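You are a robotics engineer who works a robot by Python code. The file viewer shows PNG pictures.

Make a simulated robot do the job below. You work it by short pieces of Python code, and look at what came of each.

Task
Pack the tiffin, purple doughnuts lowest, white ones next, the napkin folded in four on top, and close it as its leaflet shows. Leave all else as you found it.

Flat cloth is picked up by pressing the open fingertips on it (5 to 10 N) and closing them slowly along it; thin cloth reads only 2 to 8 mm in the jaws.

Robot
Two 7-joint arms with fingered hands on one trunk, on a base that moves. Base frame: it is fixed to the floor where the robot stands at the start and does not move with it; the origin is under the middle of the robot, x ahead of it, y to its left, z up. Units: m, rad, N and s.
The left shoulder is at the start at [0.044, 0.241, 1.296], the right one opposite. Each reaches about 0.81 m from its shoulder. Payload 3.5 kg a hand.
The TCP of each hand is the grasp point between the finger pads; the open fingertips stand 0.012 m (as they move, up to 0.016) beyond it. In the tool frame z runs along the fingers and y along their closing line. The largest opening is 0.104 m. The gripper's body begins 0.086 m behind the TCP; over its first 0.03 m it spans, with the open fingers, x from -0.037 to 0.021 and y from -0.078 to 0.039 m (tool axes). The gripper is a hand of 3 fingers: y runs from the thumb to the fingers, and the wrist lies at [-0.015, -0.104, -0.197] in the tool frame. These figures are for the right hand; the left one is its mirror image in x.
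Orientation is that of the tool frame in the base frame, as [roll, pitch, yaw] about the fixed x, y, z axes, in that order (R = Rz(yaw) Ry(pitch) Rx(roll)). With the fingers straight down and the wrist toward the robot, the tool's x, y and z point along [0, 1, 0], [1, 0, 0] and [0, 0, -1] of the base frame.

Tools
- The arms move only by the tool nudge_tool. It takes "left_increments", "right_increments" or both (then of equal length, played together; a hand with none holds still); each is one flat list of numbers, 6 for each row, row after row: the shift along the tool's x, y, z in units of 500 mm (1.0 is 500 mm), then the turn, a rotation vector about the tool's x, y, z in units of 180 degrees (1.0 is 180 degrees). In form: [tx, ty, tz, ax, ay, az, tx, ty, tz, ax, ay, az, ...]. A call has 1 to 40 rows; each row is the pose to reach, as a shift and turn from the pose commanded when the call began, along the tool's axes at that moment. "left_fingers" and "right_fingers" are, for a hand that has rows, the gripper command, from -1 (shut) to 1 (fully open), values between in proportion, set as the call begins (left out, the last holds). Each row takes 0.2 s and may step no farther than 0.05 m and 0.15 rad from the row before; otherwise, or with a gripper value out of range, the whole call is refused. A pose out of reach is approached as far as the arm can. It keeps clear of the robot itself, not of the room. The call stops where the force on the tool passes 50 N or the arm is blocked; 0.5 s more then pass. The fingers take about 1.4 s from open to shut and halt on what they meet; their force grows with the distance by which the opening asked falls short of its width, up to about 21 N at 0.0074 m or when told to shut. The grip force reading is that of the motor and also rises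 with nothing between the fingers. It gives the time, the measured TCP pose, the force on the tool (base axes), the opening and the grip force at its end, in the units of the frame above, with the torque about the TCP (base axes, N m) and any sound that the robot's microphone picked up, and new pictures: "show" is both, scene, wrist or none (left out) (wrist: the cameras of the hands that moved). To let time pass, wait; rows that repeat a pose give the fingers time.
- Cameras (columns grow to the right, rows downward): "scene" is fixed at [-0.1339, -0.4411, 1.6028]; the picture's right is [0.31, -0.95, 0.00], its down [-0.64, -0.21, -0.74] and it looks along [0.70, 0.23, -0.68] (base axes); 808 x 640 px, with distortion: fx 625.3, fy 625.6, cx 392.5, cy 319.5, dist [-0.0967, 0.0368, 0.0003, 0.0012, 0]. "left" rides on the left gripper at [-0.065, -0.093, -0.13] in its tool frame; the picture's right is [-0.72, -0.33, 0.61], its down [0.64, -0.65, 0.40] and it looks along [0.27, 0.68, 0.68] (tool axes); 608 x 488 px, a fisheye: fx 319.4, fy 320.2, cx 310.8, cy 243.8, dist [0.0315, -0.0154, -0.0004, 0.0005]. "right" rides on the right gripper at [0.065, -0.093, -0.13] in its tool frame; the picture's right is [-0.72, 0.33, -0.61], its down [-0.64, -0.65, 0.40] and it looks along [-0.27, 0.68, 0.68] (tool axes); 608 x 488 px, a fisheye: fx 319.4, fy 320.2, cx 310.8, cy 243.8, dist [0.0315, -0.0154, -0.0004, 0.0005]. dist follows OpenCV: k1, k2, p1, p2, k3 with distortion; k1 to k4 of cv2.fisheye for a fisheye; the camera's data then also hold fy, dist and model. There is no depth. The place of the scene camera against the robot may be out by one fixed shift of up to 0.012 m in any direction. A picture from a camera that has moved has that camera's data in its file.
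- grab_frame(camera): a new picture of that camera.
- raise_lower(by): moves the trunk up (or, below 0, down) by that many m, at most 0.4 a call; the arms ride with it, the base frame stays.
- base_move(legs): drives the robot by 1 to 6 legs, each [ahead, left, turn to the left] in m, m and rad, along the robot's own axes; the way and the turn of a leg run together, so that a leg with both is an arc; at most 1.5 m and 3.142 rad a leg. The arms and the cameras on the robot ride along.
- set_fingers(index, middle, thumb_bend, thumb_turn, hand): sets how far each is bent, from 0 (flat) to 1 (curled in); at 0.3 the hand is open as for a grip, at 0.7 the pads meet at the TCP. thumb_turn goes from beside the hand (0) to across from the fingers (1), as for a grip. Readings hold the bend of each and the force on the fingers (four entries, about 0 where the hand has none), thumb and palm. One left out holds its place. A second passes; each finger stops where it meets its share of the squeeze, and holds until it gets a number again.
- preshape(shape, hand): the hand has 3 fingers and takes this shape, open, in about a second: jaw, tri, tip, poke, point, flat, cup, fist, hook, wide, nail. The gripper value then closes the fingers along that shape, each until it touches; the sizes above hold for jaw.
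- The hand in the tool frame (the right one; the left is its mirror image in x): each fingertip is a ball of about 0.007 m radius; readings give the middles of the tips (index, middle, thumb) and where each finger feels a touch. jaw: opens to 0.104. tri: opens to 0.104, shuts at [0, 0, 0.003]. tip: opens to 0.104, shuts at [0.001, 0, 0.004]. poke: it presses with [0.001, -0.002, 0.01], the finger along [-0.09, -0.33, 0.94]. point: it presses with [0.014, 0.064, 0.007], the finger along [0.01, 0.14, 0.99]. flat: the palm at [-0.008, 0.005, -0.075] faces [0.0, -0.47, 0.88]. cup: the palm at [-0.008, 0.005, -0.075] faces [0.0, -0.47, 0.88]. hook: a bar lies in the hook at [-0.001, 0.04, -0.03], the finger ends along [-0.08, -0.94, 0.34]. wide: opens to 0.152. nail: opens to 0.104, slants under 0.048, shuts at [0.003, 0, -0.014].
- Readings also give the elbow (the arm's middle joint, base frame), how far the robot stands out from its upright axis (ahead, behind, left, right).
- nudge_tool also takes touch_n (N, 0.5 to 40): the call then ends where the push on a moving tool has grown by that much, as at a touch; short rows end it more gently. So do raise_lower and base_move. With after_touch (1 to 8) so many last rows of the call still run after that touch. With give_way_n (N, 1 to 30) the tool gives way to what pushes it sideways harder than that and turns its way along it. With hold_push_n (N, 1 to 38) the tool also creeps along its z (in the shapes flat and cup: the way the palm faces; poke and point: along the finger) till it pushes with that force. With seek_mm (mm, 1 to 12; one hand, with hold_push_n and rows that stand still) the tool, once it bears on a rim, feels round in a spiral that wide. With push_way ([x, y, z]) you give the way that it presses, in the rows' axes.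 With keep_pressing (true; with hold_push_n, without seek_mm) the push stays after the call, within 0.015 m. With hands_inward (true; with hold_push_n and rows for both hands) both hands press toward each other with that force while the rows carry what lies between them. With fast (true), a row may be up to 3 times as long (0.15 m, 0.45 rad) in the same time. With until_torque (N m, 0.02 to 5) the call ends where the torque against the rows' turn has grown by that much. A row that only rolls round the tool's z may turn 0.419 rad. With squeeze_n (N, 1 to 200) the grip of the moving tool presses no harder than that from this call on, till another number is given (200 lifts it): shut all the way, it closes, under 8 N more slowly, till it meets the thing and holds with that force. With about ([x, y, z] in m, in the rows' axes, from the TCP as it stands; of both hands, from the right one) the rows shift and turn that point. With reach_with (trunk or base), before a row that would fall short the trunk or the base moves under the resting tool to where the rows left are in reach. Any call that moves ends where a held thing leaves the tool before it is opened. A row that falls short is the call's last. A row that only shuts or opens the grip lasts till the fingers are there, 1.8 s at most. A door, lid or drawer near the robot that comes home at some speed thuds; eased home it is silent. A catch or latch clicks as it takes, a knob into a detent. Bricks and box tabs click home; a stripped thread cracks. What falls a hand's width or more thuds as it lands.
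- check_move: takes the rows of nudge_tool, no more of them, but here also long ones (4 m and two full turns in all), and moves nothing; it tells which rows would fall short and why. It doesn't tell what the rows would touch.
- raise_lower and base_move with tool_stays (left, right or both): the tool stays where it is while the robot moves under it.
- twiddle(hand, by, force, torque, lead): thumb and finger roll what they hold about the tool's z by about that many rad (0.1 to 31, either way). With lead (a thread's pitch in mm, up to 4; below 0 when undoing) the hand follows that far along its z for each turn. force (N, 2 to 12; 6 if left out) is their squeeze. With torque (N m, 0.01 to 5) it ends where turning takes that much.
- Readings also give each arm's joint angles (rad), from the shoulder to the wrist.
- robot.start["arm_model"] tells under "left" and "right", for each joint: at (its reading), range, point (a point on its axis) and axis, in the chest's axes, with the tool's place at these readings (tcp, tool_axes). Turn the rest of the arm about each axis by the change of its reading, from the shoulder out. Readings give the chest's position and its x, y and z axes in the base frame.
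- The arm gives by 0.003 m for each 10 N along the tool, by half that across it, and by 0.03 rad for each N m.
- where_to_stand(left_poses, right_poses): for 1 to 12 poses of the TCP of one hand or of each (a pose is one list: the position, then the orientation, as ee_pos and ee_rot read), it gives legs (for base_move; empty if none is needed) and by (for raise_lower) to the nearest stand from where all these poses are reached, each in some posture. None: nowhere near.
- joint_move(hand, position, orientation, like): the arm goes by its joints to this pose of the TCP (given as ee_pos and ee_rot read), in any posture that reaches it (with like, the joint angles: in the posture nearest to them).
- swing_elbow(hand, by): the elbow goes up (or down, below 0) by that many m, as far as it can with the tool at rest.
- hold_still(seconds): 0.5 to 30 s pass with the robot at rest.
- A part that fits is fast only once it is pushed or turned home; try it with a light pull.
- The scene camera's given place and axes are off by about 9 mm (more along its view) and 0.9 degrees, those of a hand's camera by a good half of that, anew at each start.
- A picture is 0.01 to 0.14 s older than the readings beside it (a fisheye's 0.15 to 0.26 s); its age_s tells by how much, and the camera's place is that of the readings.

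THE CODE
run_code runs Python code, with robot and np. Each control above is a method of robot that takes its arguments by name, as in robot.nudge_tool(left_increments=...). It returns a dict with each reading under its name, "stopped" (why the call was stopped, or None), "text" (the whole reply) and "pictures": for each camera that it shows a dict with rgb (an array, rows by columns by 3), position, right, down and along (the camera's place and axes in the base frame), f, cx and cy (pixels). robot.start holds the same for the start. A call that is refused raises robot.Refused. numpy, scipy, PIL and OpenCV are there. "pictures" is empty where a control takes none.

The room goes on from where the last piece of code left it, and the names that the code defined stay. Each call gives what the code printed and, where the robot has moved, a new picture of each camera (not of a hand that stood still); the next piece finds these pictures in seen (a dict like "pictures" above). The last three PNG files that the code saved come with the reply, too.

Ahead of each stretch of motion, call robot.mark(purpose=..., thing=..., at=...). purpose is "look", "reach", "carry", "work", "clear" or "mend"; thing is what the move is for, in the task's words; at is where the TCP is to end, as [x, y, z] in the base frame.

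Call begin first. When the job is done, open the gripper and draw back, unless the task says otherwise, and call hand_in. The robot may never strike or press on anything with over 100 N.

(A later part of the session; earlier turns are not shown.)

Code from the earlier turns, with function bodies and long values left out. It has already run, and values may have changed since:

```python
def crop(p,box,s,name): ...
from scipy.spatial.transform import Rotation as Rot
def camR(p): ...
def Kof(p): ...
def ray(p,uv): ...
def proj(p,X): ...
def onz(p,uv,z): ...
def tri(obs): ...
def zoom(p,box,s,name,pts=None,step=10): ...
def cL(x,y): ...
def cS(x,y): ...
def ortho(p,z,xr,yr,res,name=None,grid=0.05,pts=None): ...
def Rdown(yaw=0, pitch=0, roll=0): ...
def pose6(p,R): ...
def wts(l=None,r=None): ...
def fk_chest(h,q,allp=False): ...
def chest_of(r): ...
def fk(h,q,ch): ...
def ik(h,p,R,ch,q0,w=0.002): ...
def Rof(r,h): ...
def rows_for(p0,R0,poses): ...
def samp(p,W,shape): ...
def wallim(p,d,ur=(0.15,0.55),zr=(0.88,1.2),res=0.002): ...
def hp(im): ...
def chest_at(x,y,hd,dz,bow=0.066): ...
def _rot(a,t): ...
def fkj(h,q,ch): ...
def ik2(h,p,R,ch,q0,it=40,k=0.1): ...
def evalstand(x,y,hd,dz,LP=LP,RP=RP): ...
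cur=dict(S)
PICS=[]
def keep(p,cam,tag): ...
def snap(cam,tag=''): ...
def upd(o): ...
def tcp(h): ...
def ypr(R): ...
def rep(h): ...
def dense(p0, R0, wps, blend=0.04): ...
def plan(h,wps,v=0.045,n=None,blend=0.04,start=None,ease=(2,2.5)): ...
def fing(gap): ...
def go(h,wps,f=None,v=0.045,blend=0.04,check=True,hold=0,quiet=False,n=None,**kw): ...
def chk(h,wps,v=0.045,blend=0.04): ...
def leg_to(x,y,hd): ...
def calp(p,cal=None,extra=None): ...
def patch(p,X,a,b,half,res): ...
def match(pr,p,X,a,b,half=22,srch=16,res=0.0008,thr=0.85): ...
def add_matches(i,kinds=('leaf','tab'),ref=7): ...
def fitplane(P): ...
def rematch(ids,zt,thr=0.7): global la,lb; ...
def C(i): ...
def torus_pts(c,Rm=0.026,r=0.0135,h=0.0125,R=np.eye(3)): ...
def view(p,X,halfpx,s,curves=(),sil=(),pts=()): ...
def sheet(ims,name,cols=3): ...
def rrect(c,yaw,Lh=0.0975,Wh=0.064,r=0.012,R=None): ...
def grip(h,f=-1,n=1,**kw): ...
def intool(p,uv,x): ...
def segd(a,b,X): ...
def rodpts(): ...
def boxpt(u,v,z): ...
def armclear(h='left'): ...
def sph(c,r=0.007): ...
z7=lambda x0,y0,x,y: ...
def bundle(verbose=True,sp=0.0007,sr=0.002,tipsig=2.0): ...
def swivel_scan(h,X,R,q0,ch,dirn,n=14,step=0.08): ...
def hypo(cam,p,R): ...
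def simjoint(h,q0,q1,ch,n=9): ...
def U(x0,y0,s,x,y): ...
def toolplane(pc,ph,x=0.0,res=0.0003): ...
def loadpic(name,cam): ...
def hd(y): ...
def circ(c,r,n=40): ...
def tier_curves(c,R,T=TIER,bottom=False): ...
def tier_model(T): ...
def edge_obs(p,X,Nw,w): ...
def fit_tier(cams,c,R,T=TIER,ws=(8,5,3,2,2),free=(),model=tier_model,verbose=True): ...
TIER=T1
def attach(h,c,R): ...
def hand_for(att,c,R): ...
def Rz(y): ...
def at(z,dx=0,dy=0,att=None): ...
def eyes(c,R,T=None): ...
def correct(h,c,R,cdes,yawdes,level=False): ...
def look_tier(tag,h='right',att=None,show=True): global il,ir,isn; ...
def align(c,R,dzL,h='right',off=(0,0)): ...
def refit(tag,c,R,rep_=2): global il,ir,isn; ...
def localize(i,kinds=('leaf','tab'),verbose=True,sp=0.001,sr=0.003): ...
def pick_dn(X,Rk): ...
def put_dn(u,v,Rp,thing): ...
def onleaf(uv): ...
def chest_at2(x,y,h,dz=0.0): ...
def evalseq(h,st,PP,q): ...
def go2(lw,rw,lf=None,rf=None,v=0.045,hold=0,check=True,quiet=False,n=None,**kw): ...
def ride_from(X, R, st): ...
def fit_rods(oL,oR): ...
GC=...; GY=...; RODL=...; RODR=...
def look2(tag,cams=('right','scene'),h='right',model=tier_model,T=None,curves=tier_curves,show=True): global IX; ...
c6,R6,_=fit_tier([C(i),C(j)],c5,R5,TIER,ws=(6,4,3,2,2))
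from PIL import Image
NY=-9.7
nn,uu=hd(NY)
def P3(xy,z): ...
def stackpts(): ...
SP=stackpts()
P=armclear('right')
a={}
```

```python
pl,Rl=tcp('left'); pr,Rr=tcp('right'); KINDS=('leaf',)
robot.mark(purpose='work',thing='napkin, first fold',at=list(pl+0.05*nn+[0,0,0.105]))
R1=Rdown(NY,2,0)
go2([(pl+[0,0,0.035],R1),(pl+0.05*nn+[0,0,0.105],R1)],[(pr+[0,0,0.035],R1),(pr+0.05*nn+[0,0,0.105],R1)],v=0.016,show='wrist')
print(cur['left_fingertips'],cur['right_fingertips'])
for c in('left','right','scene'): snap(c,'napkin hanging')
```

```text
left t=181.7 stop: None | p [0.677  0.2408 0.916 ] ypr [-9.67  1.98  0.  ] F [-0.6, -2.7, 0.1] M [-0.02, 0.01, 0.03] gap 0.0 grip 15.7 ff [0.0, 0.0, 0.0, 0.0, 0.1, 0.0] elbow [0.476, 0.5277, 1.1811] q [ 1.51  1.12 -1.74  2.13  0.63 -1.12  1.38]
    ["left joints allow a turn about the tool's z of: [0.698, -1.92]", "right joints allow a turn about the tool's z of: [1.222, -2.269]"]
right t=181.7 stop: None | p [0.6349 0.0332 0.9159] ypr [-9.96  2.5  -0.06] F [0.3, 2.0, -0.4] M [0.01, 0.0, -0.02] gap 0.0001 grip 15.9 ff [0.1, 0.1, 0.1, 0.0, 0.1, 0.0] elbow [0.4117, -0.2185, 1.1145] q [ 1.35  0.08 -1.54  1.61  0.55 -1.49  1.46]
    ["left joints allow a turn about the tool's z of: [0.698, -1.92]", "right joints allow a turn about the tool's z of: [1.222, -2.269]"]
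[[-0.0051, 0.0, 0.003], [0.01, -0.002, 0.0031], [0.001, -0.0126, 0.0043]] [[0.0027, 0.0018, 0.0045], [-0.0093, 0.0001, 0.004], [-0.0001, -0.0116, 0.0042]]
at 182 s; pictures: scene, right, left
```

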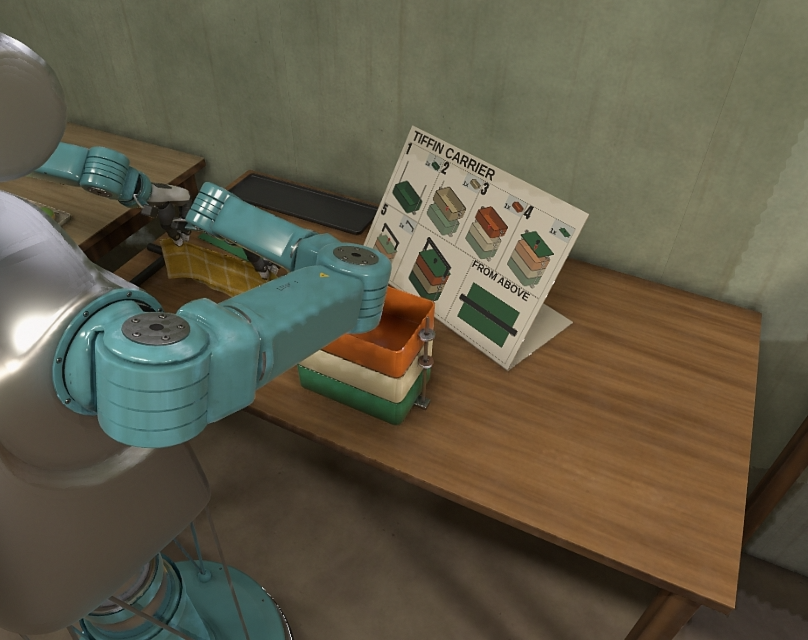

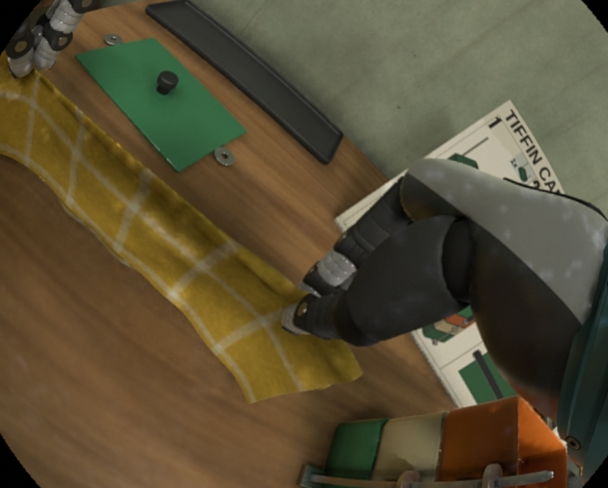

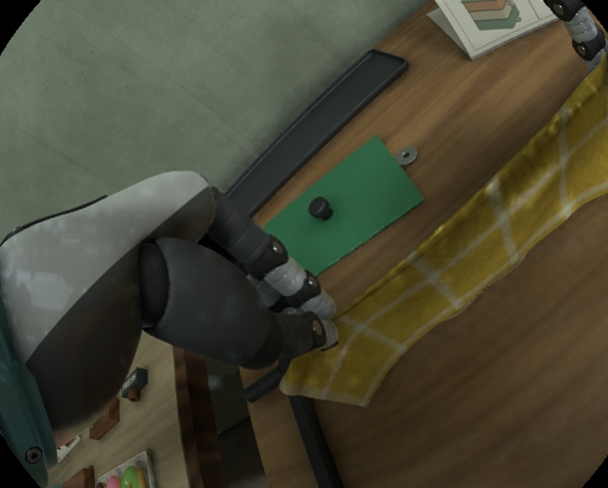

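```python
pl,Rl=tcp('left'); pr,Rr=tcp('right')
def lay(p,s):
    b=np.r_[p[:2],0]+s*0.0008*uu
    return [(b-0.02*nn+[0,0,0.888],Rdown(NY,6,0)),(b-0.065*nn+[0,0,0.853],Rdown(NY,13,0)),(b-0.11*nn+[0,0,0.828],Rdown(NY,19,0)),(b-0.133*nn+[0,0,0.824],Rdown(NY,20,0))]
robot.mark(purpose='work',thing='napkin, first fold',at=list(lay(pl,-1)[-1][0]))
go2(lay(pl,-1),lay(pr,1),v=0.016,show='wrist')
for c in('left','right','scene'): snap(c,'napkin laid')
```

```text
left t=185.8 stop: None | p [0.5454 0.26   0.8232] ypr [-9.54 20.03  0.12] F [0.0, -0.7, 0.3] M [-0.01, -0.05, 0.0] gap 0.0 grip 15.7 ff [0.0, 0.1, 0.0, 0.0, 0.0, 0.0] elbow [0.4267, 0.5462, 1.1079] q [ 0.98  1.15 -2.    2.38 -0.51 -1.4   1.95]
    ["left joints allow a turn about the tool's z of: [1.396, -0.873]", "right joints allow a turn about the tool's z of: [0.698, -2.094]"]
right t=185.8 stop: None | p [0.5052 0.056  0.824 ] ypr [-9.8  19.46 -0.12] F [1.4, 1.1, -0.5] M [-0.02, 0.01, -0.01] gap 0.0001 grip 15.8 ff [0.1, 0.0, 0.1, 0.0, 0.0, 0.0] elbow [0.3743, -0.2034, 1.0351] q [ 1.08  0.06 -1.96  1.9  -0.07 -1.79  1.89]
    ["left joints allow a turn about the tool's z of: [1.396, -0.873]", "right joints allow a turn about the tool's z of: [0.698, -2.094]"]
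at 186 s; pictures: scene, right, left
```

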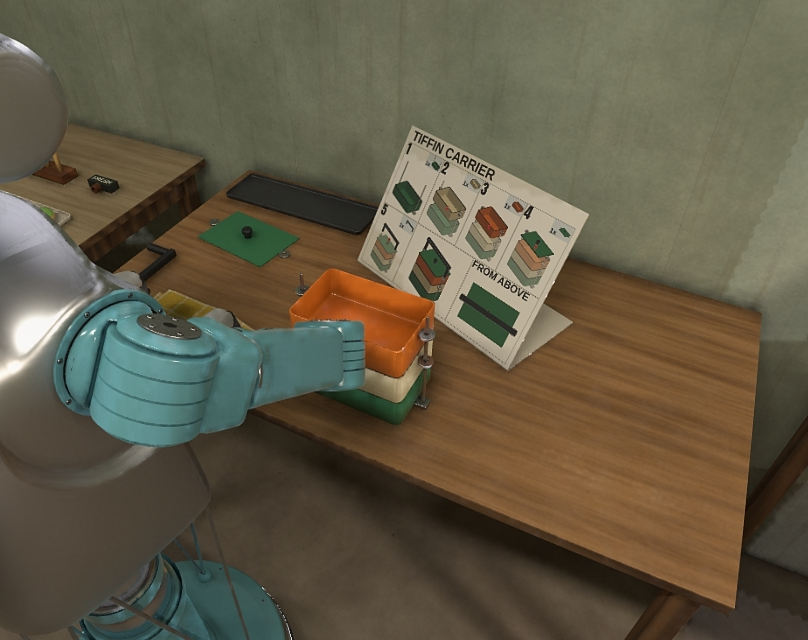

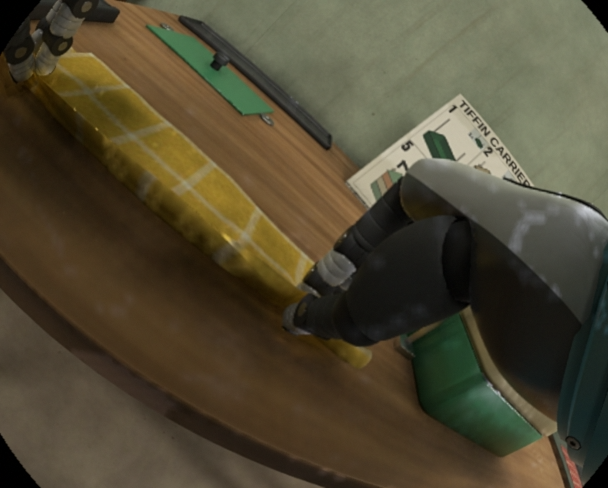

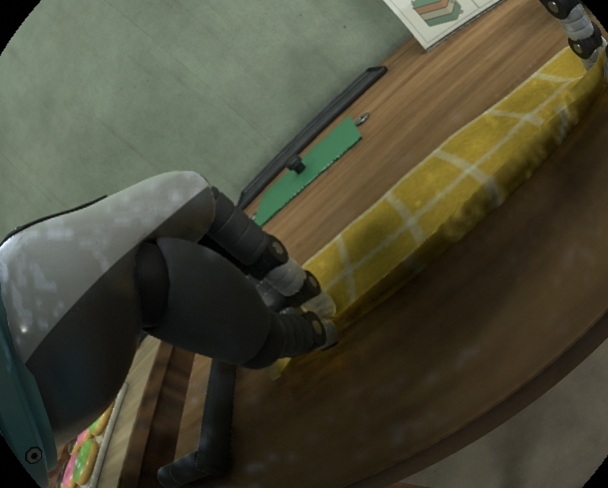

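```python
pl,Rl=tcp('left'); pr,Rr=tcp('right')
robot.mark(purpose='clear',thing='napkin',at=list(pl-0.012*nn+[0,0,0.075]))
a={}
for h,p,R in(('left',pl,Rl),('right',pr,Rr)):
    ps=[(p-0.002*nn+[0,0,0.001],R),(p-0.005*nn+[0,0,0.002],R),(p-0.010*nn+[0,0,0.004],R),(p-0.015*nn+[0,0,0.008],R),(p-0.019*nn+[0,0,0.017],Rdown(NY,17,0)),(p-0.02*nn+[0,0,0.034],Rdown(NY,12,0)),(p-0.017*nn+[0,0,0.054],Rdown(NY,6,0)),(p-0.013*nn+[0,0,0.069],Rdown(NY,2,0)),(p-0.012*nn+[0,0,0.075],Rdown(NY,0,0))]
    a[h+'_increments']=rows_for(p,R,ps)
print(robot.check_move(**a)['text'][:200])
o=upd(robot.nudge_tool(**a,left_fingers=fing(0.036),right_fingers=0.036/0.152*2-1)); rep('left'); rep('right')
for c in('left','right','scene'): snap(c,'napkin half')
n0=len(PICS)-3; print(n0)
for i in(n0,n0+1): localize(i,kinds=KINDS)
Image.fromarray(np.hstack([ortho(C(i),0.801,(0.42,0.68),(-0.05,0.36),0.0005,None,grid=0.05) for i in(n0,n0+1)])).save('o.png')
```

```text
left hand would fall short: row 6, 7, 8, 9 (row 6: joint 4 at its end (1 is at the shoulder); short by 0.009 m and 0.052 rad; the last pose is in reach with the trunk moved by 0.05 m; with reach_with 
left t=187.6 stop: None | p [0.5346 0.2637 0.8271] ypr [-9.53 20.03  0.24] F [0.2, 0.3, 0.1] M [0.01, 0.0, -0.02] gap 0.0351 grip 0.0 ff [0.0, 0.1, 0.0, 0.0, 0.1, 0.0] elbow [0.4221, 0.544, 1.1081] q [ 0.96  1.16 -2.    2.4  -0.53 -1.43  1.95]
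    ["right hand out of reach, approached as far as the arm can: row 3 (row 3: the arm would meet the robot's body; short by 0.007 m and 0.0 rad)", "left joints allow a turn about the tool's z of: [1.396, -0.873]", "right joints allow a turn about the tool's z of: [0.698, -6.283]"]
right t=187.6 stop: None | p [0.5014 0.0573 0.8245] ypr [-9.8  19.46 -0.12] F [0.3, 0.3, -0.3] M [-0.02, -0.03, -0.02] gap 0.0353 grip 0.1 ff [0.1, 0.1, 0.1, 0.1, 0.0, 0.0] elbow [0.3695, -0.2016, 1.0302] q [ 1.08  0.06 -1.96  1.91 -0.08 -1.81  1.89]
    ["right hand out of reach, approached as far as the arm can: row 3 (row 3: the arm would meet the robot's body; short by 0.007 m and 0.0 rad)", "left joints allow a turn about the tool's z of: [1.396, -0.873]", "right joints allow a turn about the tool's z of: [0.698, -6.283]"]
118
localize 118 few 2
localize 119 right 18 med 0.09 [-0.     -0.0002  0.0002 -0.0014 -0.0003  0.0004]
at 188 s; pictures: scene, right, left, o.png
```

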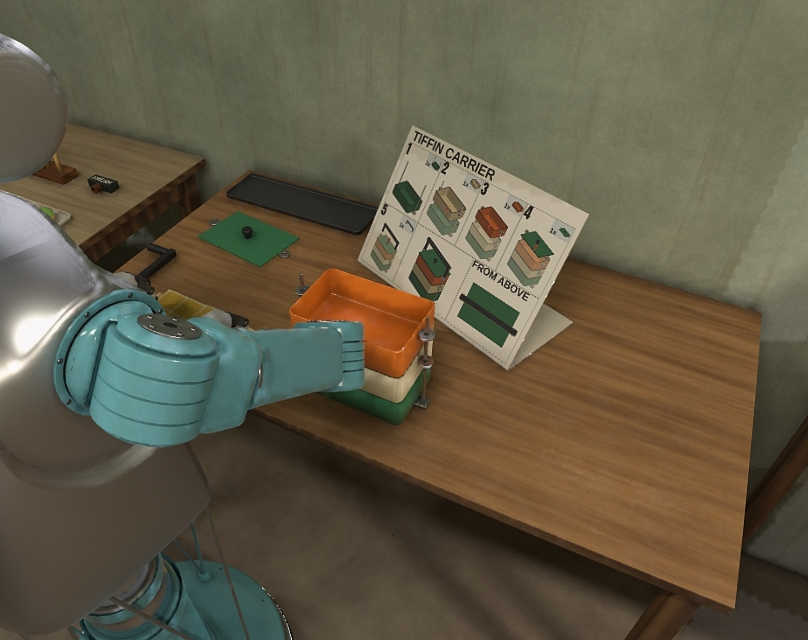

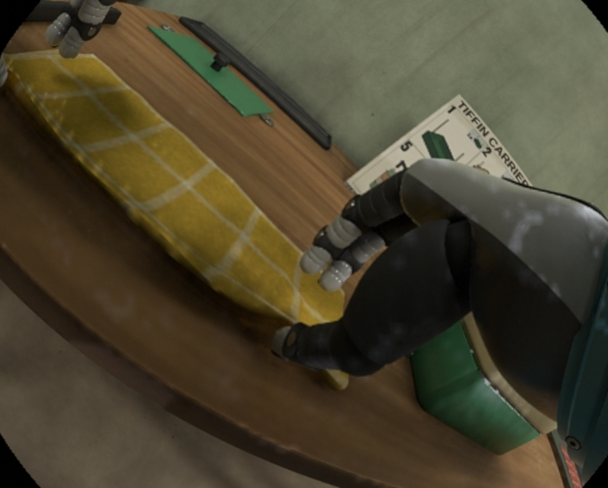

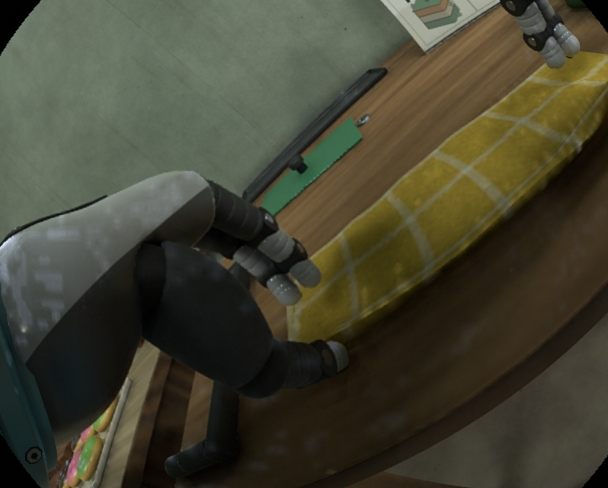

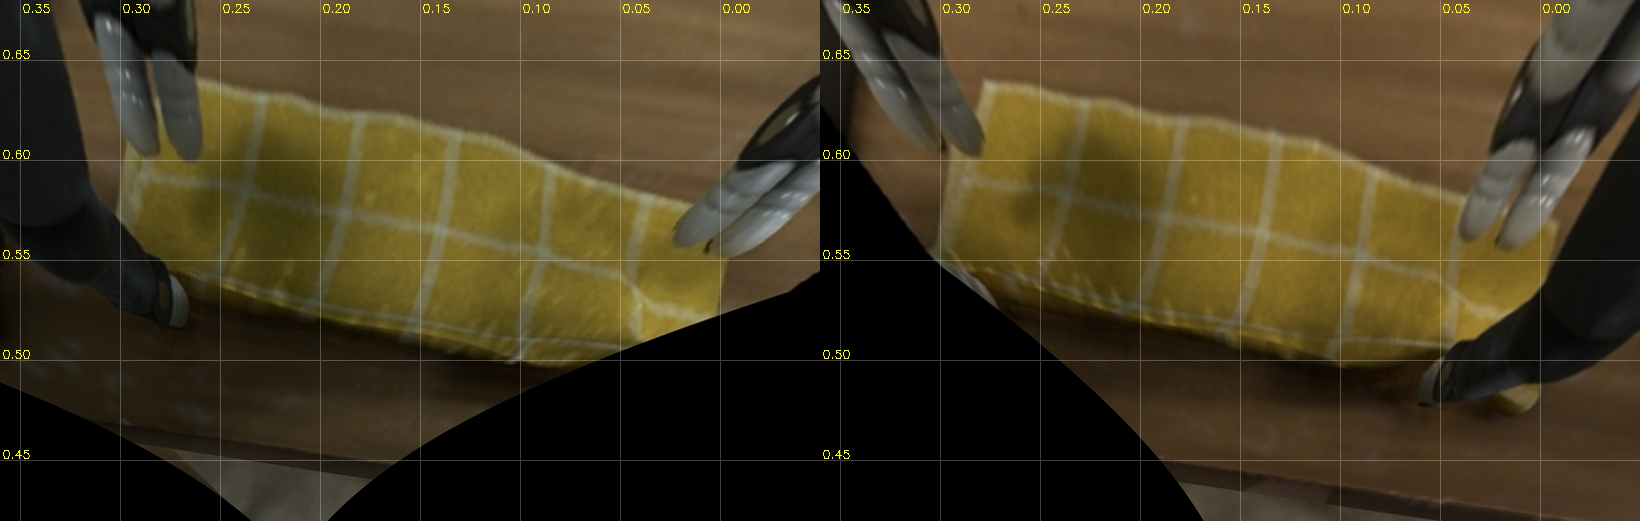

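```python
pl,Rl=tcp('left'); pr,Rr=tcp('right')
lw=[(pl-0.004*nn+[0,0,0.015],Rdown(NY,11,0)),(pl+0.0*nn+[0,0,0.04],Rdown(NY,2,0)),(pl+0.012*nn+[0,0,0.075],Rdown(NY,-6,0))]
rw=[(pr-0.013*nn+[0,0,0.008],Rdown(NY,11,0)),(pr-0.016*nn+[0,0,0.035],Rdown(NY,2,0)),(pr-0.008*nn+[0,0,0.08],Rdown(NY,-6,0))]
go2(lw,rw,v=0.03)
P=armclear('right'); print('fore',segd(P[3],P[5],SP))
for c in('left','right','scene'): snap(c,'napkin half')
n0=len(PICS)-3; print(n0)
for i in(n0,n0+1): localize(i,kinds=KINDS)
Image.fromarray(np.hstack([ortho(C(i),0.802,(0.42,0.68),(-0.05,0.36),0.0005,None,grid=0.05) for i in(n0,n0+1)])).save('o.png')
```

```text
CHECK: left hand would fall short: row 4, 5, 6, 7 (row 4: joint 4 at its end (1 is at the shoulder); short by 0.013 m and 0.07 rad; another posture of the arm reaches the last pose; with reach_with the robot looks for a place from which the rows are in reach)
right hand would fall short: row 1, 2, 3, 4, 5, 6, 7 (row 1: the arm would meet the robot's body; short by 0.004 m and 0.035 rad; another posture of the arm reaches the last pose; with reach_with the robot looks for a place from which the rows are in reach)
left fingertips at the last pose, as now bent (base frame): [[0.569, 0.252, 0.896], [0.572, 0.268, 0.896], [0.521, 0.266, 0.902]]
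right fingertips at the last pose, as now bent (base frame): [[0.52, 0.059, 0.899], [0.516, 0.043, 0.899], [0.468, 0.062, 0.905]]
Traceback (most recent call last):
  File "code97", line 4, in <module>
    go2(lw,rw,v=0.03)
    ~~~^^^^^^^^^^^^^^
  File "code74", line 9, in go2
    if 'fall short' in t: print('CHECK:',t); raise RuntimeError('falls short')
                                             ^^^^^^^^^^^^^^^^^^^^^^^^^^^^^^^^^
RuntimeError: falls short
at 188 s; pictures: scene
```

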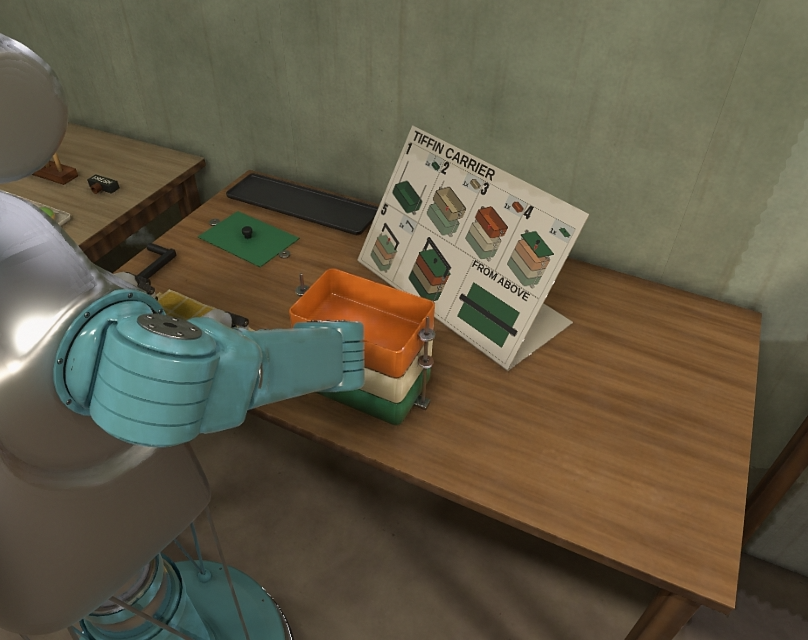

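```python
sheet([view(PICS[118],(320,340),(110,90),4),view(PICS[119],(290,330),(110,90),4)],'a.png',2)
pr,Rr=tcp('right')
for nm,w in dict(a=[(pr+[0,0,0.01],Rdown(NY,12,0)),(pr+[0,0,0.06],Rdown(NY,0,0))],b=[(pr-0.004*nn+[0,0,0.004],Rdown(NY,10,0)),(pr-0.008*nn+[0,0,0.03],Rdown(NY,0,0)),(pr+[0,0,0.07],Rdown(NY,-5,0))],c=[(pr+0.01*nn+[0,0,0.04],Rdown(NY,15,0))]).items(): print(nm,end=' '); chk('right',w,v=0.03)
print(cur['chest position'],cur['chest axes'])
```

```text
a 6 every row is in reach
b 7 every row is in reach
c 2 right hand would fall short: row 1, 2 (row 1: the arm would meet the robot's body; short by 0.026 m and 0.052 rad; another posture of the arm reaches the last pose; with reach_with the robot looks for a place from which the rows are in reach)
[0.1764, 0.0889, 1.2153] [[0.9597, -0.254, -0.1201], [0.2558, 0.9667, 0.0], [0.1161, -0.0307, 0.9928]]
at 188 s; pictures: scene, a.png
```

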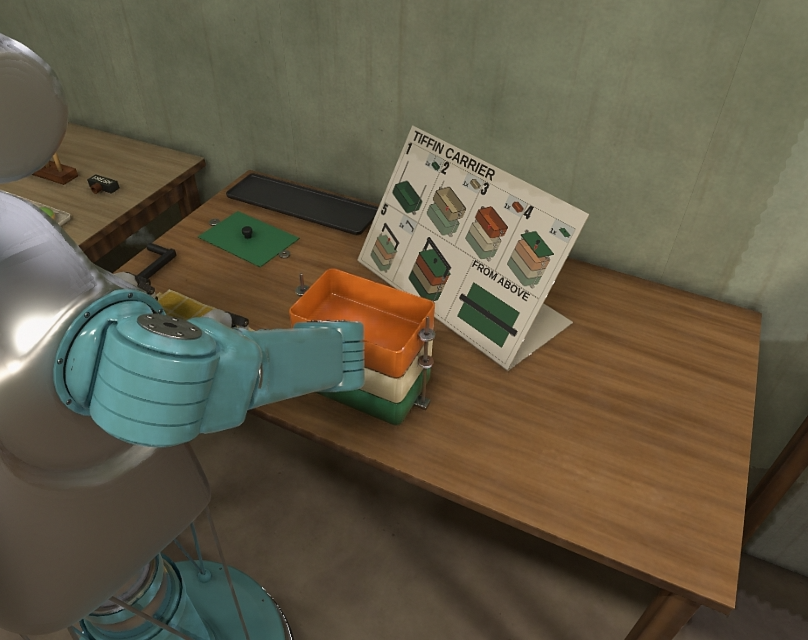

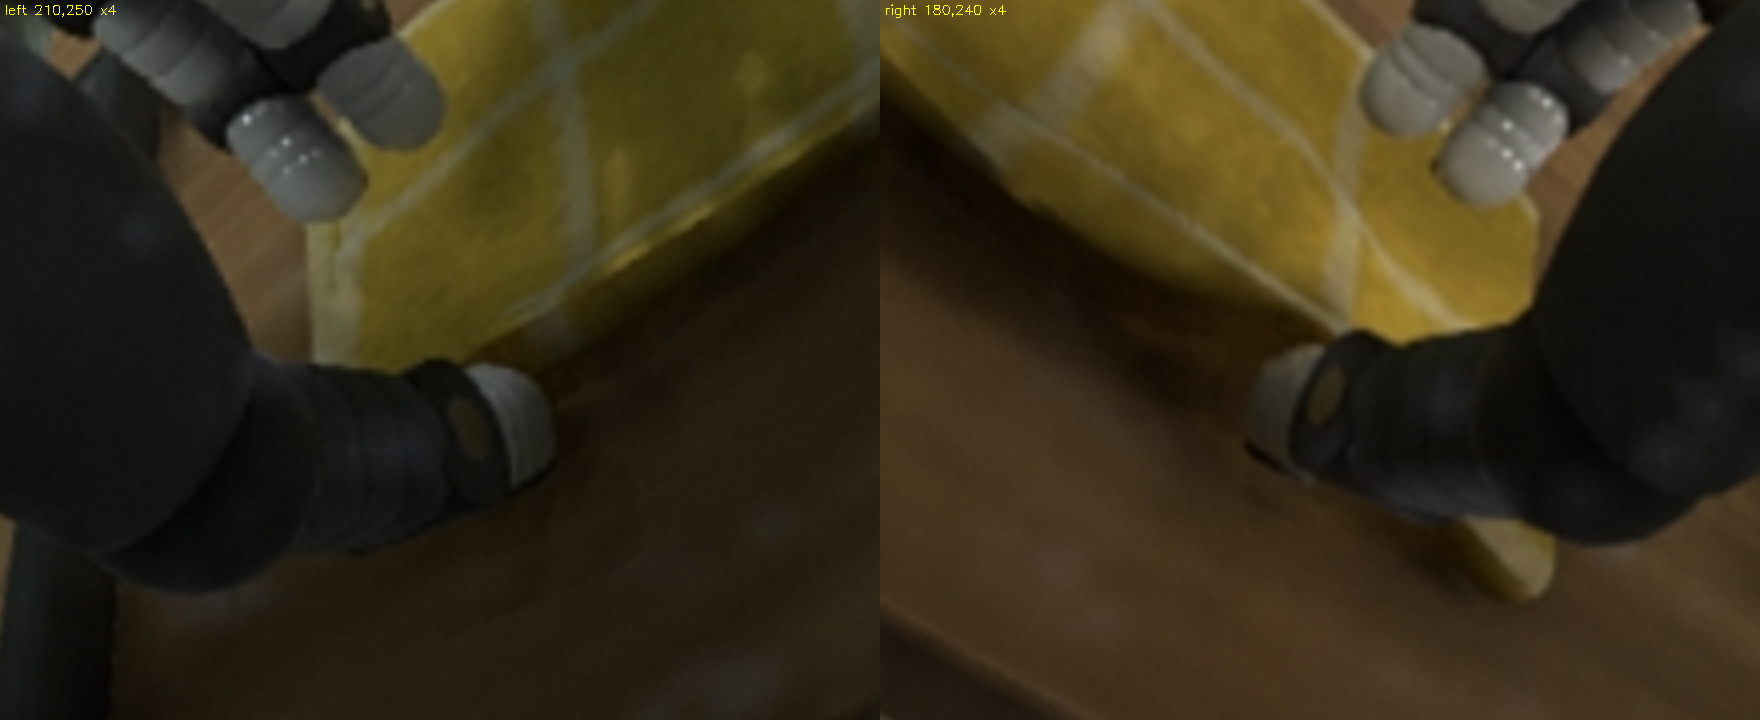

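```python
gn,gu=hd(GY)
def TP(u,z,n=0): return np.r_[GC[:2],z]+u*gu+n*gn
ql=np.array(cur['left_joint angles'])
def ev2(h,st,dz,PP,q):
    ch=chest_at2(*st,dz=dz); out=[]
    for n,p,R in PP:
        q,e,m,P=ik2(h,np.array(p),R,ch,q); out.append('%s e%.3f m%.2f d%.2f'%(n,e,m,np.linalg.norm(P[5]-P[1])))
    print(h[0],st,dz,' | '.join(out)); return q
LS=[('up',[0.55,0.23,0.92],Rdown(-40,5,0)),('strip',[0.565,0.148,0.812],Rdown(-101,0,0)),('hi',[0.56,0.1,1.05],Rdown(-100,15,0)),('over',TP(0.07,1.15),Rdown(-99,25,0)),('in',TP(0.07,1.06),Rdown(-99,15,0)),('end',TP(-0.055,0.935),Rdown(-99,0,0)),('out',TP(-0.05,1.05),Rdown(-99,10,0))]
for st in[(0.13,0.10,-15),(0.12,0.05,-20),(0.13,0.03,-20),(0.13,0.05,-30),(0.13,0.0,-15),(0.14,0.03,-30)]:
    for dz in(0.0,0.08): ev2('left',st,dz,LS,ql)
    ch=chest_at2(*st,dz=0.08); print('   rshoulder px',proj(C(120),np.array([ch[0]+ch[1]@np.array([0,-0.241,0])])).round())
```

```text
l (0.13, 0.1, -15) 0.0 up e0.000 m0.01 d0.24 | strip e0.000 m0.73 d0.41 | hi e0.000 m0.48 d0.35 | over e0.000 m0.75 d0.43 | in e0.000 m0.70 d0.44 | end e0.000 m0.08 d0.55 | out e0.000 m0.24 d0.52
l (0.13, 0.1, -15) 0.08 up e0.000 m0.25 d0.30 | strip e0.000 m0.07 d0.47 | hi e0.000 m0.31 d0.38 | over e0.000 m0.55 d0.44 | in e0.000 m0.40 d0.46 | end e0.079 m0.00 d0.58 | out e0.000 m0.20 d0.54
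   rshoulder px [[ 81. 342.]]
l (0.12, 0.05, -20) 0.0 up e0.000 m0.02 d0.24 | strip e0.000 m0.66 d0.40 | hi e0.000 m0.42 d0.34 | over e0.000 m0.62 d0.39 | in e0.000 m0.64 d0.39 | end e0.000 m0.43 d0.50 | out e0.000 m0.54 d0.47
l (0.12, 0.05, -20) 0.08 up e0.000 m0.25 d0.30 | strip e0.000 m0.10 d0.46 | hi e0.000 m0.53 d0.37 | over e0.000 m0.58 d0.40 | in e0.000 m0.38 d0.42 | end e0.000 m0.24 d0.54 | out e0.000 m0.39 d0.49
   rshoulder px [[107. 387.]]
l (0.13, 0.03, -20) 0.0 up e0.000 m0.01 d0.24 | strip e0.000 m0.63 d0.39 | hi e0.000 m0.37 d0.33 | over e0.000 m0.54 d0.37 | in e0.000 m0.56 d0.37 | end e0.000 m0.50 d0.48 | out e0.000 m0.60 d0.44
l (0.13, 0.03, -20) 0.08 up e0.000 m0.24 d0.30 | strip e0.000 m0.09 d0.45 | hi e0.000 m0.50 d0.36 | over e0.000 m0.58 d0.38 | in e0.000 m0.35 d0.40 | end e0.000 m0.21 d0.51 | out e0.000 m0.31 d0.47
   rshoulder px [[140. 383.]]
l (0.13, 0.05, -30) 0.0 up e0.038 m0.00 d0.23 | strip e0.000 m0.15 d0.36 | hi e0.000 m0.24 d0.30 | over e0.000 m0.13 d0.34 | in e0.000 m0.01 d0.34 | end e0.186 m0.00 d0.41 | out e0.130 m0.00 d0.40
l (0.13, 0.05, -30) 0.08 up e0.000 m0.15 d0.27 | strip e0.000 m0.10 d0.42 | hi e0.000 m0.36 d0.33 | over e0.000 m0.37 d0.35 | in e0.000 m0.18 d0.37 | end e0.000 m0.06 d0.49 | out e0.000 m0.17 d0.44
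   rshoulder px [[ 61. 414.]]
l (0.13, 0.0, -15) 0.0 up e0.000 m0.10 d0.26 | strip e0.000 m0.70 d0.40 | hi e0.000 m0.46 d0.35 | over e0.000 m0.57 d0.38 | in e0.000 m0.58 d0.38 | end e0.000 m0.48 d0.47 | out e0.000 m0.58 d0.44
l (0.13, 0.0, -15) 0.08 up e0.000 m0.32 d0.32 | strip e0.000 m0.91 d0.47 | hi e0.000 m0.59 d0.38 | over e0.000 m0.64 d0.39 | in e0.000 m0.71 d0.40 | end e0.000 m0.42 d0.51 | out e0.000 m0.56 d0.47
   rshoulder px [[199. 374.]]
l (0.14, 0.03, -30) 0.0 up e0.034 m0.00 d0.23 | strip e0.000 m0.20 d0.35 | hi e0.000 m0.21 d0.29 | over e0.000 m0.21 d0.32 | in e0.000 m0.07 d0.32 | end e0.163 m0.00 d0.40 | out e0.111 m0.00 d0.38
l (0.14, 0.03, -30) 0.08 up e0.000 m0.15 d0.27 | strip e0.000 m0.59 d0.42 | hi e0.000 m0.32 d0.32 | over e0.000 m0.06 d0.33 | in e0.001 m0.00 d0.35 | end e0.000 m0.12 d0.47 | out e0.000 m0.14 d0.42
   rshoulder px [[ 96. 411.]]
at 188 s; pictures: none, as the robot has not moved
```

```python
pr,Rr=tcp('right')
w=[(pr-0.004*nn+[0,0,0.004],Rdown(NY,10,0)),(pr-0.008*nn+[0,0,0.03],Rdown(NY,0,0)),(pr+0.01*nn+[0,0,0.09],Rdown(NY,-6,0)),(np.array([0.56,0.04,1.05]),Rdown(NY,-8,0),0.07),(np.array([0.57,-0.2,1.07]),Rdown(10,-8,0),0.1),(np.array([0.49,-0.365,1.03]),Rdown(30,0,0))]
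ps=plan('right',w[:2],v=0.02,ease=(1.5,0.1)); ps+=plan('right',w[2:],v=0.045,start=ps[-1],ease=(2,2.5))
rows=rows_for(pr,Rr,ps); t=robot.check_move(right_increments=rows)['text']; print(len(ps),t[:300])
q=np.array(cur['right_joint angles']); ch=chest_of(cur)
for p,R in ps[::2]:
    q,e,m,P=ik2('right',p,R,ch,q); print(p.round(3),'m %.2f'%m,'fore %.3f'%segd(P[3],P[5],SP),'tcp %.3f'%np.linalg.norm(SP-p,axis=1).min(),P[3].round(2))
```

```text
23 every row is in reach
right fingertips at the last pose, as now bent (base frame): [[0.51, -0.348, 1.026], [0.517, -0.363, 1.026], [0.468, -0.379, 1.027]]
[0.501 0.057 0.825] m 0.28 fore 0.157 tcp 0.142 [ 0.3  -0.21  0.97]
[0.498 0.058 0.829] m 0.33 fore 0.172 tcp 0.141 [ 0.26 -0.19  0.94]
[0.496 0.058 0.839] m 0.31 fore 0.172 tcp 0.140 [ 0.24 -0.17  0.93]
[0.494 0.059 0.854] m 0.23 fore 0.168 tcp 0.140 [ 0.24 -0.14  0.93]
[0.51  0.056 0.908] m 0.04 fore 0.153 tcp 0.139 [ 0.28 -0.12  0.95]
[0.538 0.047 0.989] m 0.00 fore 0.110 tcp 0.126 [ 0.39 -0.18  1.05]
[ 0.561 -0.002  1.05 ] m 0.34 fore 0.244 tcp 0.093 [ 0.41 -0.28  1.22]
[ 0.565 -0.087  1.061] m 0.52 fore 0.278 tcp 0.063 [ 0.36 -0.35  1.25]
[ 0.563 -0.173  1.064] m 0.52 fore 0.277 tcp 0.097 [ 0.3  -0.4   1.23]
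[ 0.542 -0.255  1.056] m 0.52 fore 0.266 tcp 0.074 [ 0.23 -0.44  1.22]
[ 0.506 -0.332  1.038] m 0.58 fore 0.271 tcp 0.053 [ 0.15 -0.45  1.2 ]
[ 0.49  -0.365  1.03 ] m 0.65 fore 0.285 tcp 0.079 [ 0.13 -0.45  1.2 ]
at 188 s; pictures: scene
```

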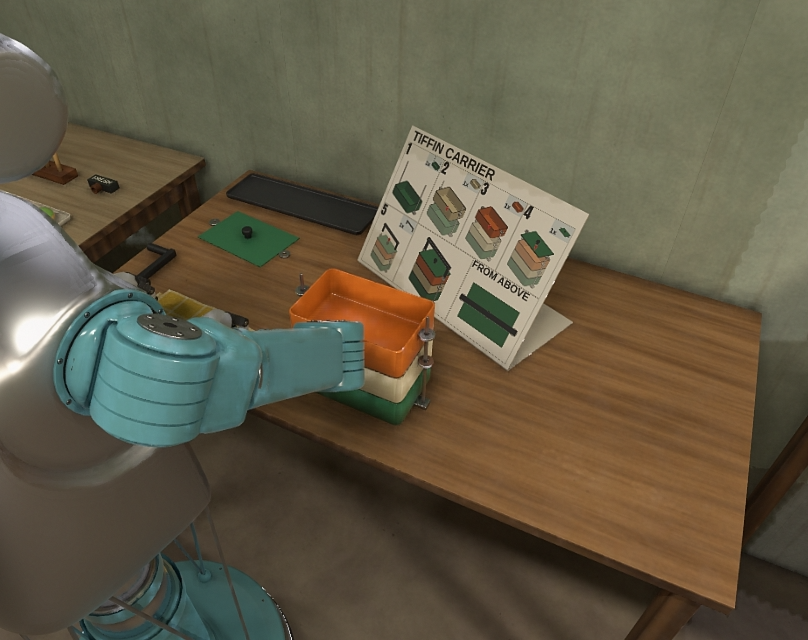

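```python
w[4]=(np.array([0.57,-0.2,1.085]),Rdown(10,-8,0),0.1); w[5]=(np.array([0.49,-0.37,1.045]),Rdown(30,0,0))
ps=plan('right',w[:2],v=0.02,ease=(1.5,0.1)); ps+=plan('right',w[2:],v=0.045,start=ps[-1],ease=(2,2.5))
rows=rows_for(pr,Rr,ps); t=robot.check_move(right_increments=rows)['text']; print(t[:60]); assert 'fall short' not in t
robot.mark(purpose='clear',thing='napkin',at=[0.49,-0.37,1.045])
o=upd(robot.nudge_tool(right_increments=rows)); rep('right')
snap('left','strip'); snap('scene','strip'); snap('right','strip'); print(len(PICS))
Image.fromarray(PICS[-3]['rgb']).save('l.png')
```

```text
every row is in reach
right fingertips at the last pose, as 
right t=192.7 stop: None | p [ 0.4908 -0.3733  1.0457] ypr [29.86  0.55  0.23] F [-0.2, -0.3, 0.0] M [0.02, -0.02, 0.0] gap 0.0355 grip 0.0 ff [0.0, 0.0, 0.0, 0.0, 0.0, 0.0] elbow [0.1296, -0.4519, 1.1982] q [ 1.32  1.41 -1.06  1.84  1.8  -1.12 -0.41]
    ["right joints allow a turn about the tool's z of: [3.142, -2.618]"]
124
at 193 s; pictures: scene, right, l.png
```

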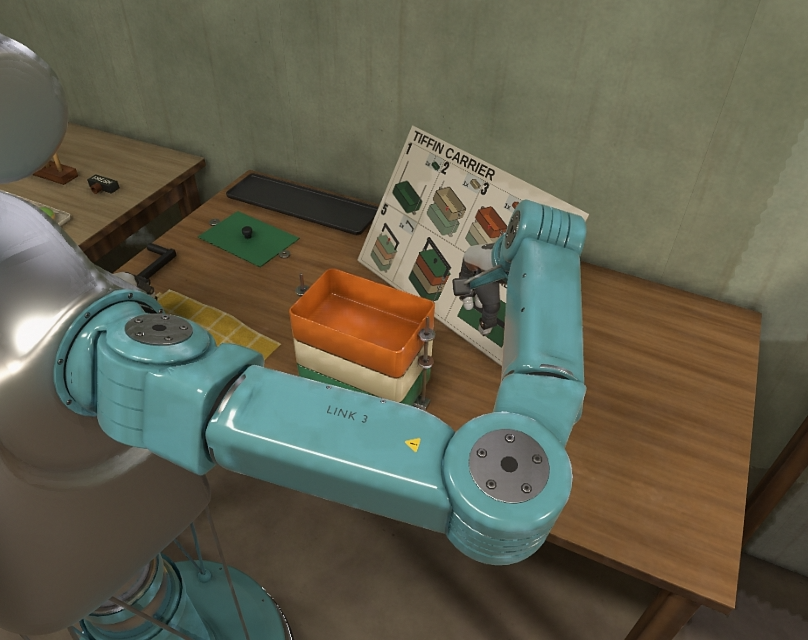

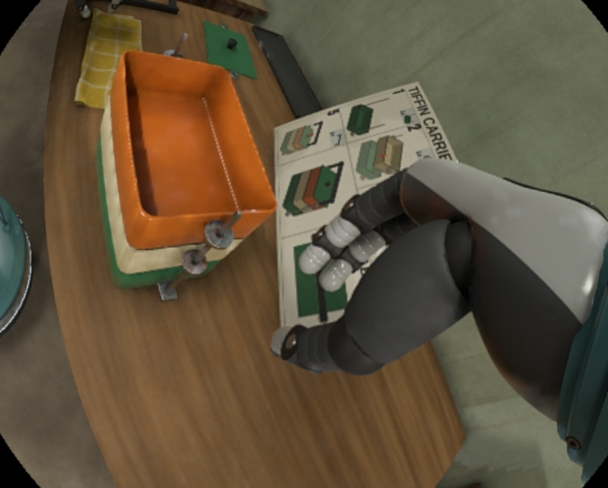

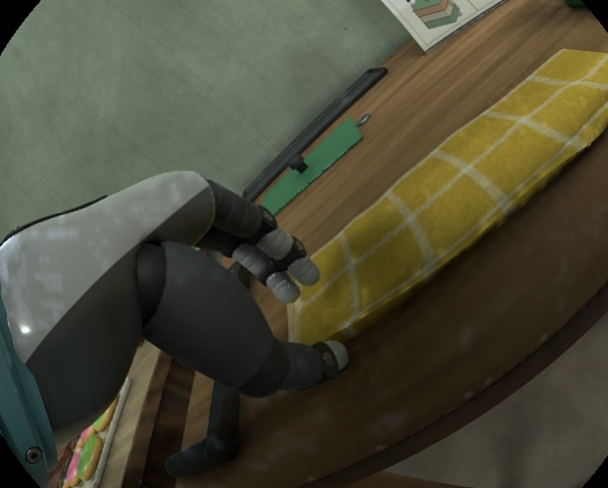

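```python
localize(123,kinds=KINDS); localize(122,kinds=KINDS)
c6,R6,_=fit_tier([C(123),C(122)],c6,R6,TIER,ws=(6,4,3,2,2))
cv=tier_curves(c6,R6,TIER)
sheet([view(C(123),(190,170),(130,150),3.5,curves=cv,pts=[RODL,RODR]),view(C(122),c6-[0,0,0.04],(90,90),5.5,pts=[RODL,RODR])],'a.png',2)
robot.mark(purpose='reach',thing='napkin',at=[0.52,0.185,0.907])
upd(robot.raise_lower(by=0.08)); rep('left'); rep('right')
upd(robot.base_move(legs=[leg_to(0.118,0.02,-15)])); rep('left'); rep('right'); print(cur['robot x, y, heading'],cur['chest position'])
for c in('left','right','scene'): snap(c,'strip2'); 
n0=len(PICS)-3; print(n0)
for i in(n0,n0+1): localize(i,kinds=KINDS)
ortho(C(n0),0.802,(0.42,0.68),(-0.05,0.36),0.0004,'o.png',grid=0.05)
```

```text
localize 123 right 55 med 0.14 [ 0.0007  0.0006  0.0005 -0.0001 -0.003  -0.0018]
fit c [ 0.5323 -0.1875  0.9722] yaw,pitch,roll [-8.9   0.1   0.51] n [71, 70] med 0.24 {}
left t=194.3 stop: None | p [0.5345 0.2625 0.9069] ypr [-9.57 19.92  0.37] F [0.0, 0.5, 0.1] M [0.0, 0.02, -0.03] gap 0.036 grip 0.0 ff [0.0, 0.0, 0.1, 0.0, 0.0, 0.0] elbow [0.3311, 0.5662, 1.1422] q [ 0.15  1.13 -1.08  2.37 -0.5  -1.22  1.62]
right t=194.3 stop: None | p [ 0.4906 -0.3721  1.125 ] ypr [29.86  0.26 -0.17] F [-0.1, 0.0, -0.4] M [0.01, -0.04, 0.0] gap 0.0355 grip 0.0 ff [0.0, 0.0, 0.0, 0.1, 0.1, 0.1] elbow [0.1357, -0.4412, 1.2403] q [ 0.92  1.26 -0.59  1.77  1.66 -1.28 -0.39]
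left t=195.9 stop: None | p [0.5195 0.1848 0.9057] ypr [-9.39 20.03  0.18] F [-0.4, -0.2, 0.2] M [0.0, -0.01, -0.01] gap 0.036 grip 0.1 ff [0.0, 0.0, 0.1, 0.0, 0.0, 0.1] elbow [0.3158, 0.4873, 1.1473] q [ 0.15  1.13 -1.09  2.37 -0.51 -1.22  1.62]
right t=195.9 stop: None | p [ 0.4773 -0.4509  1.1266] ypr [29.86  0.26 -0.29] F [-0.2, 0.2, -0.6] M [-0.01, 0.03, -0.01] gap 0.0355 grip 0.2 ff [0.1, 0.1, 0.0, 0.0, 0.1, 0.1] elbow [0.1263, -0.5234, 1.2421] q [ 0.92  1.26 -0.59  1.77  1.66 -1.28 -0.39]
[0.1215, 0.0184, -0.26] [0.1435, 0.0127, 1.2964]
124
localize 124 left 24 med 0.11 [-0.     -0.0006  0.0001 -0.0012  0.0007 -0.0019]
localize 125 right 85 med 0.14 [-0.0003 -0.0013 -0.     -0.0025 -0.0007 -0.0034]
at 196 s; pictures: scene, right, left, a.png, o.png
```

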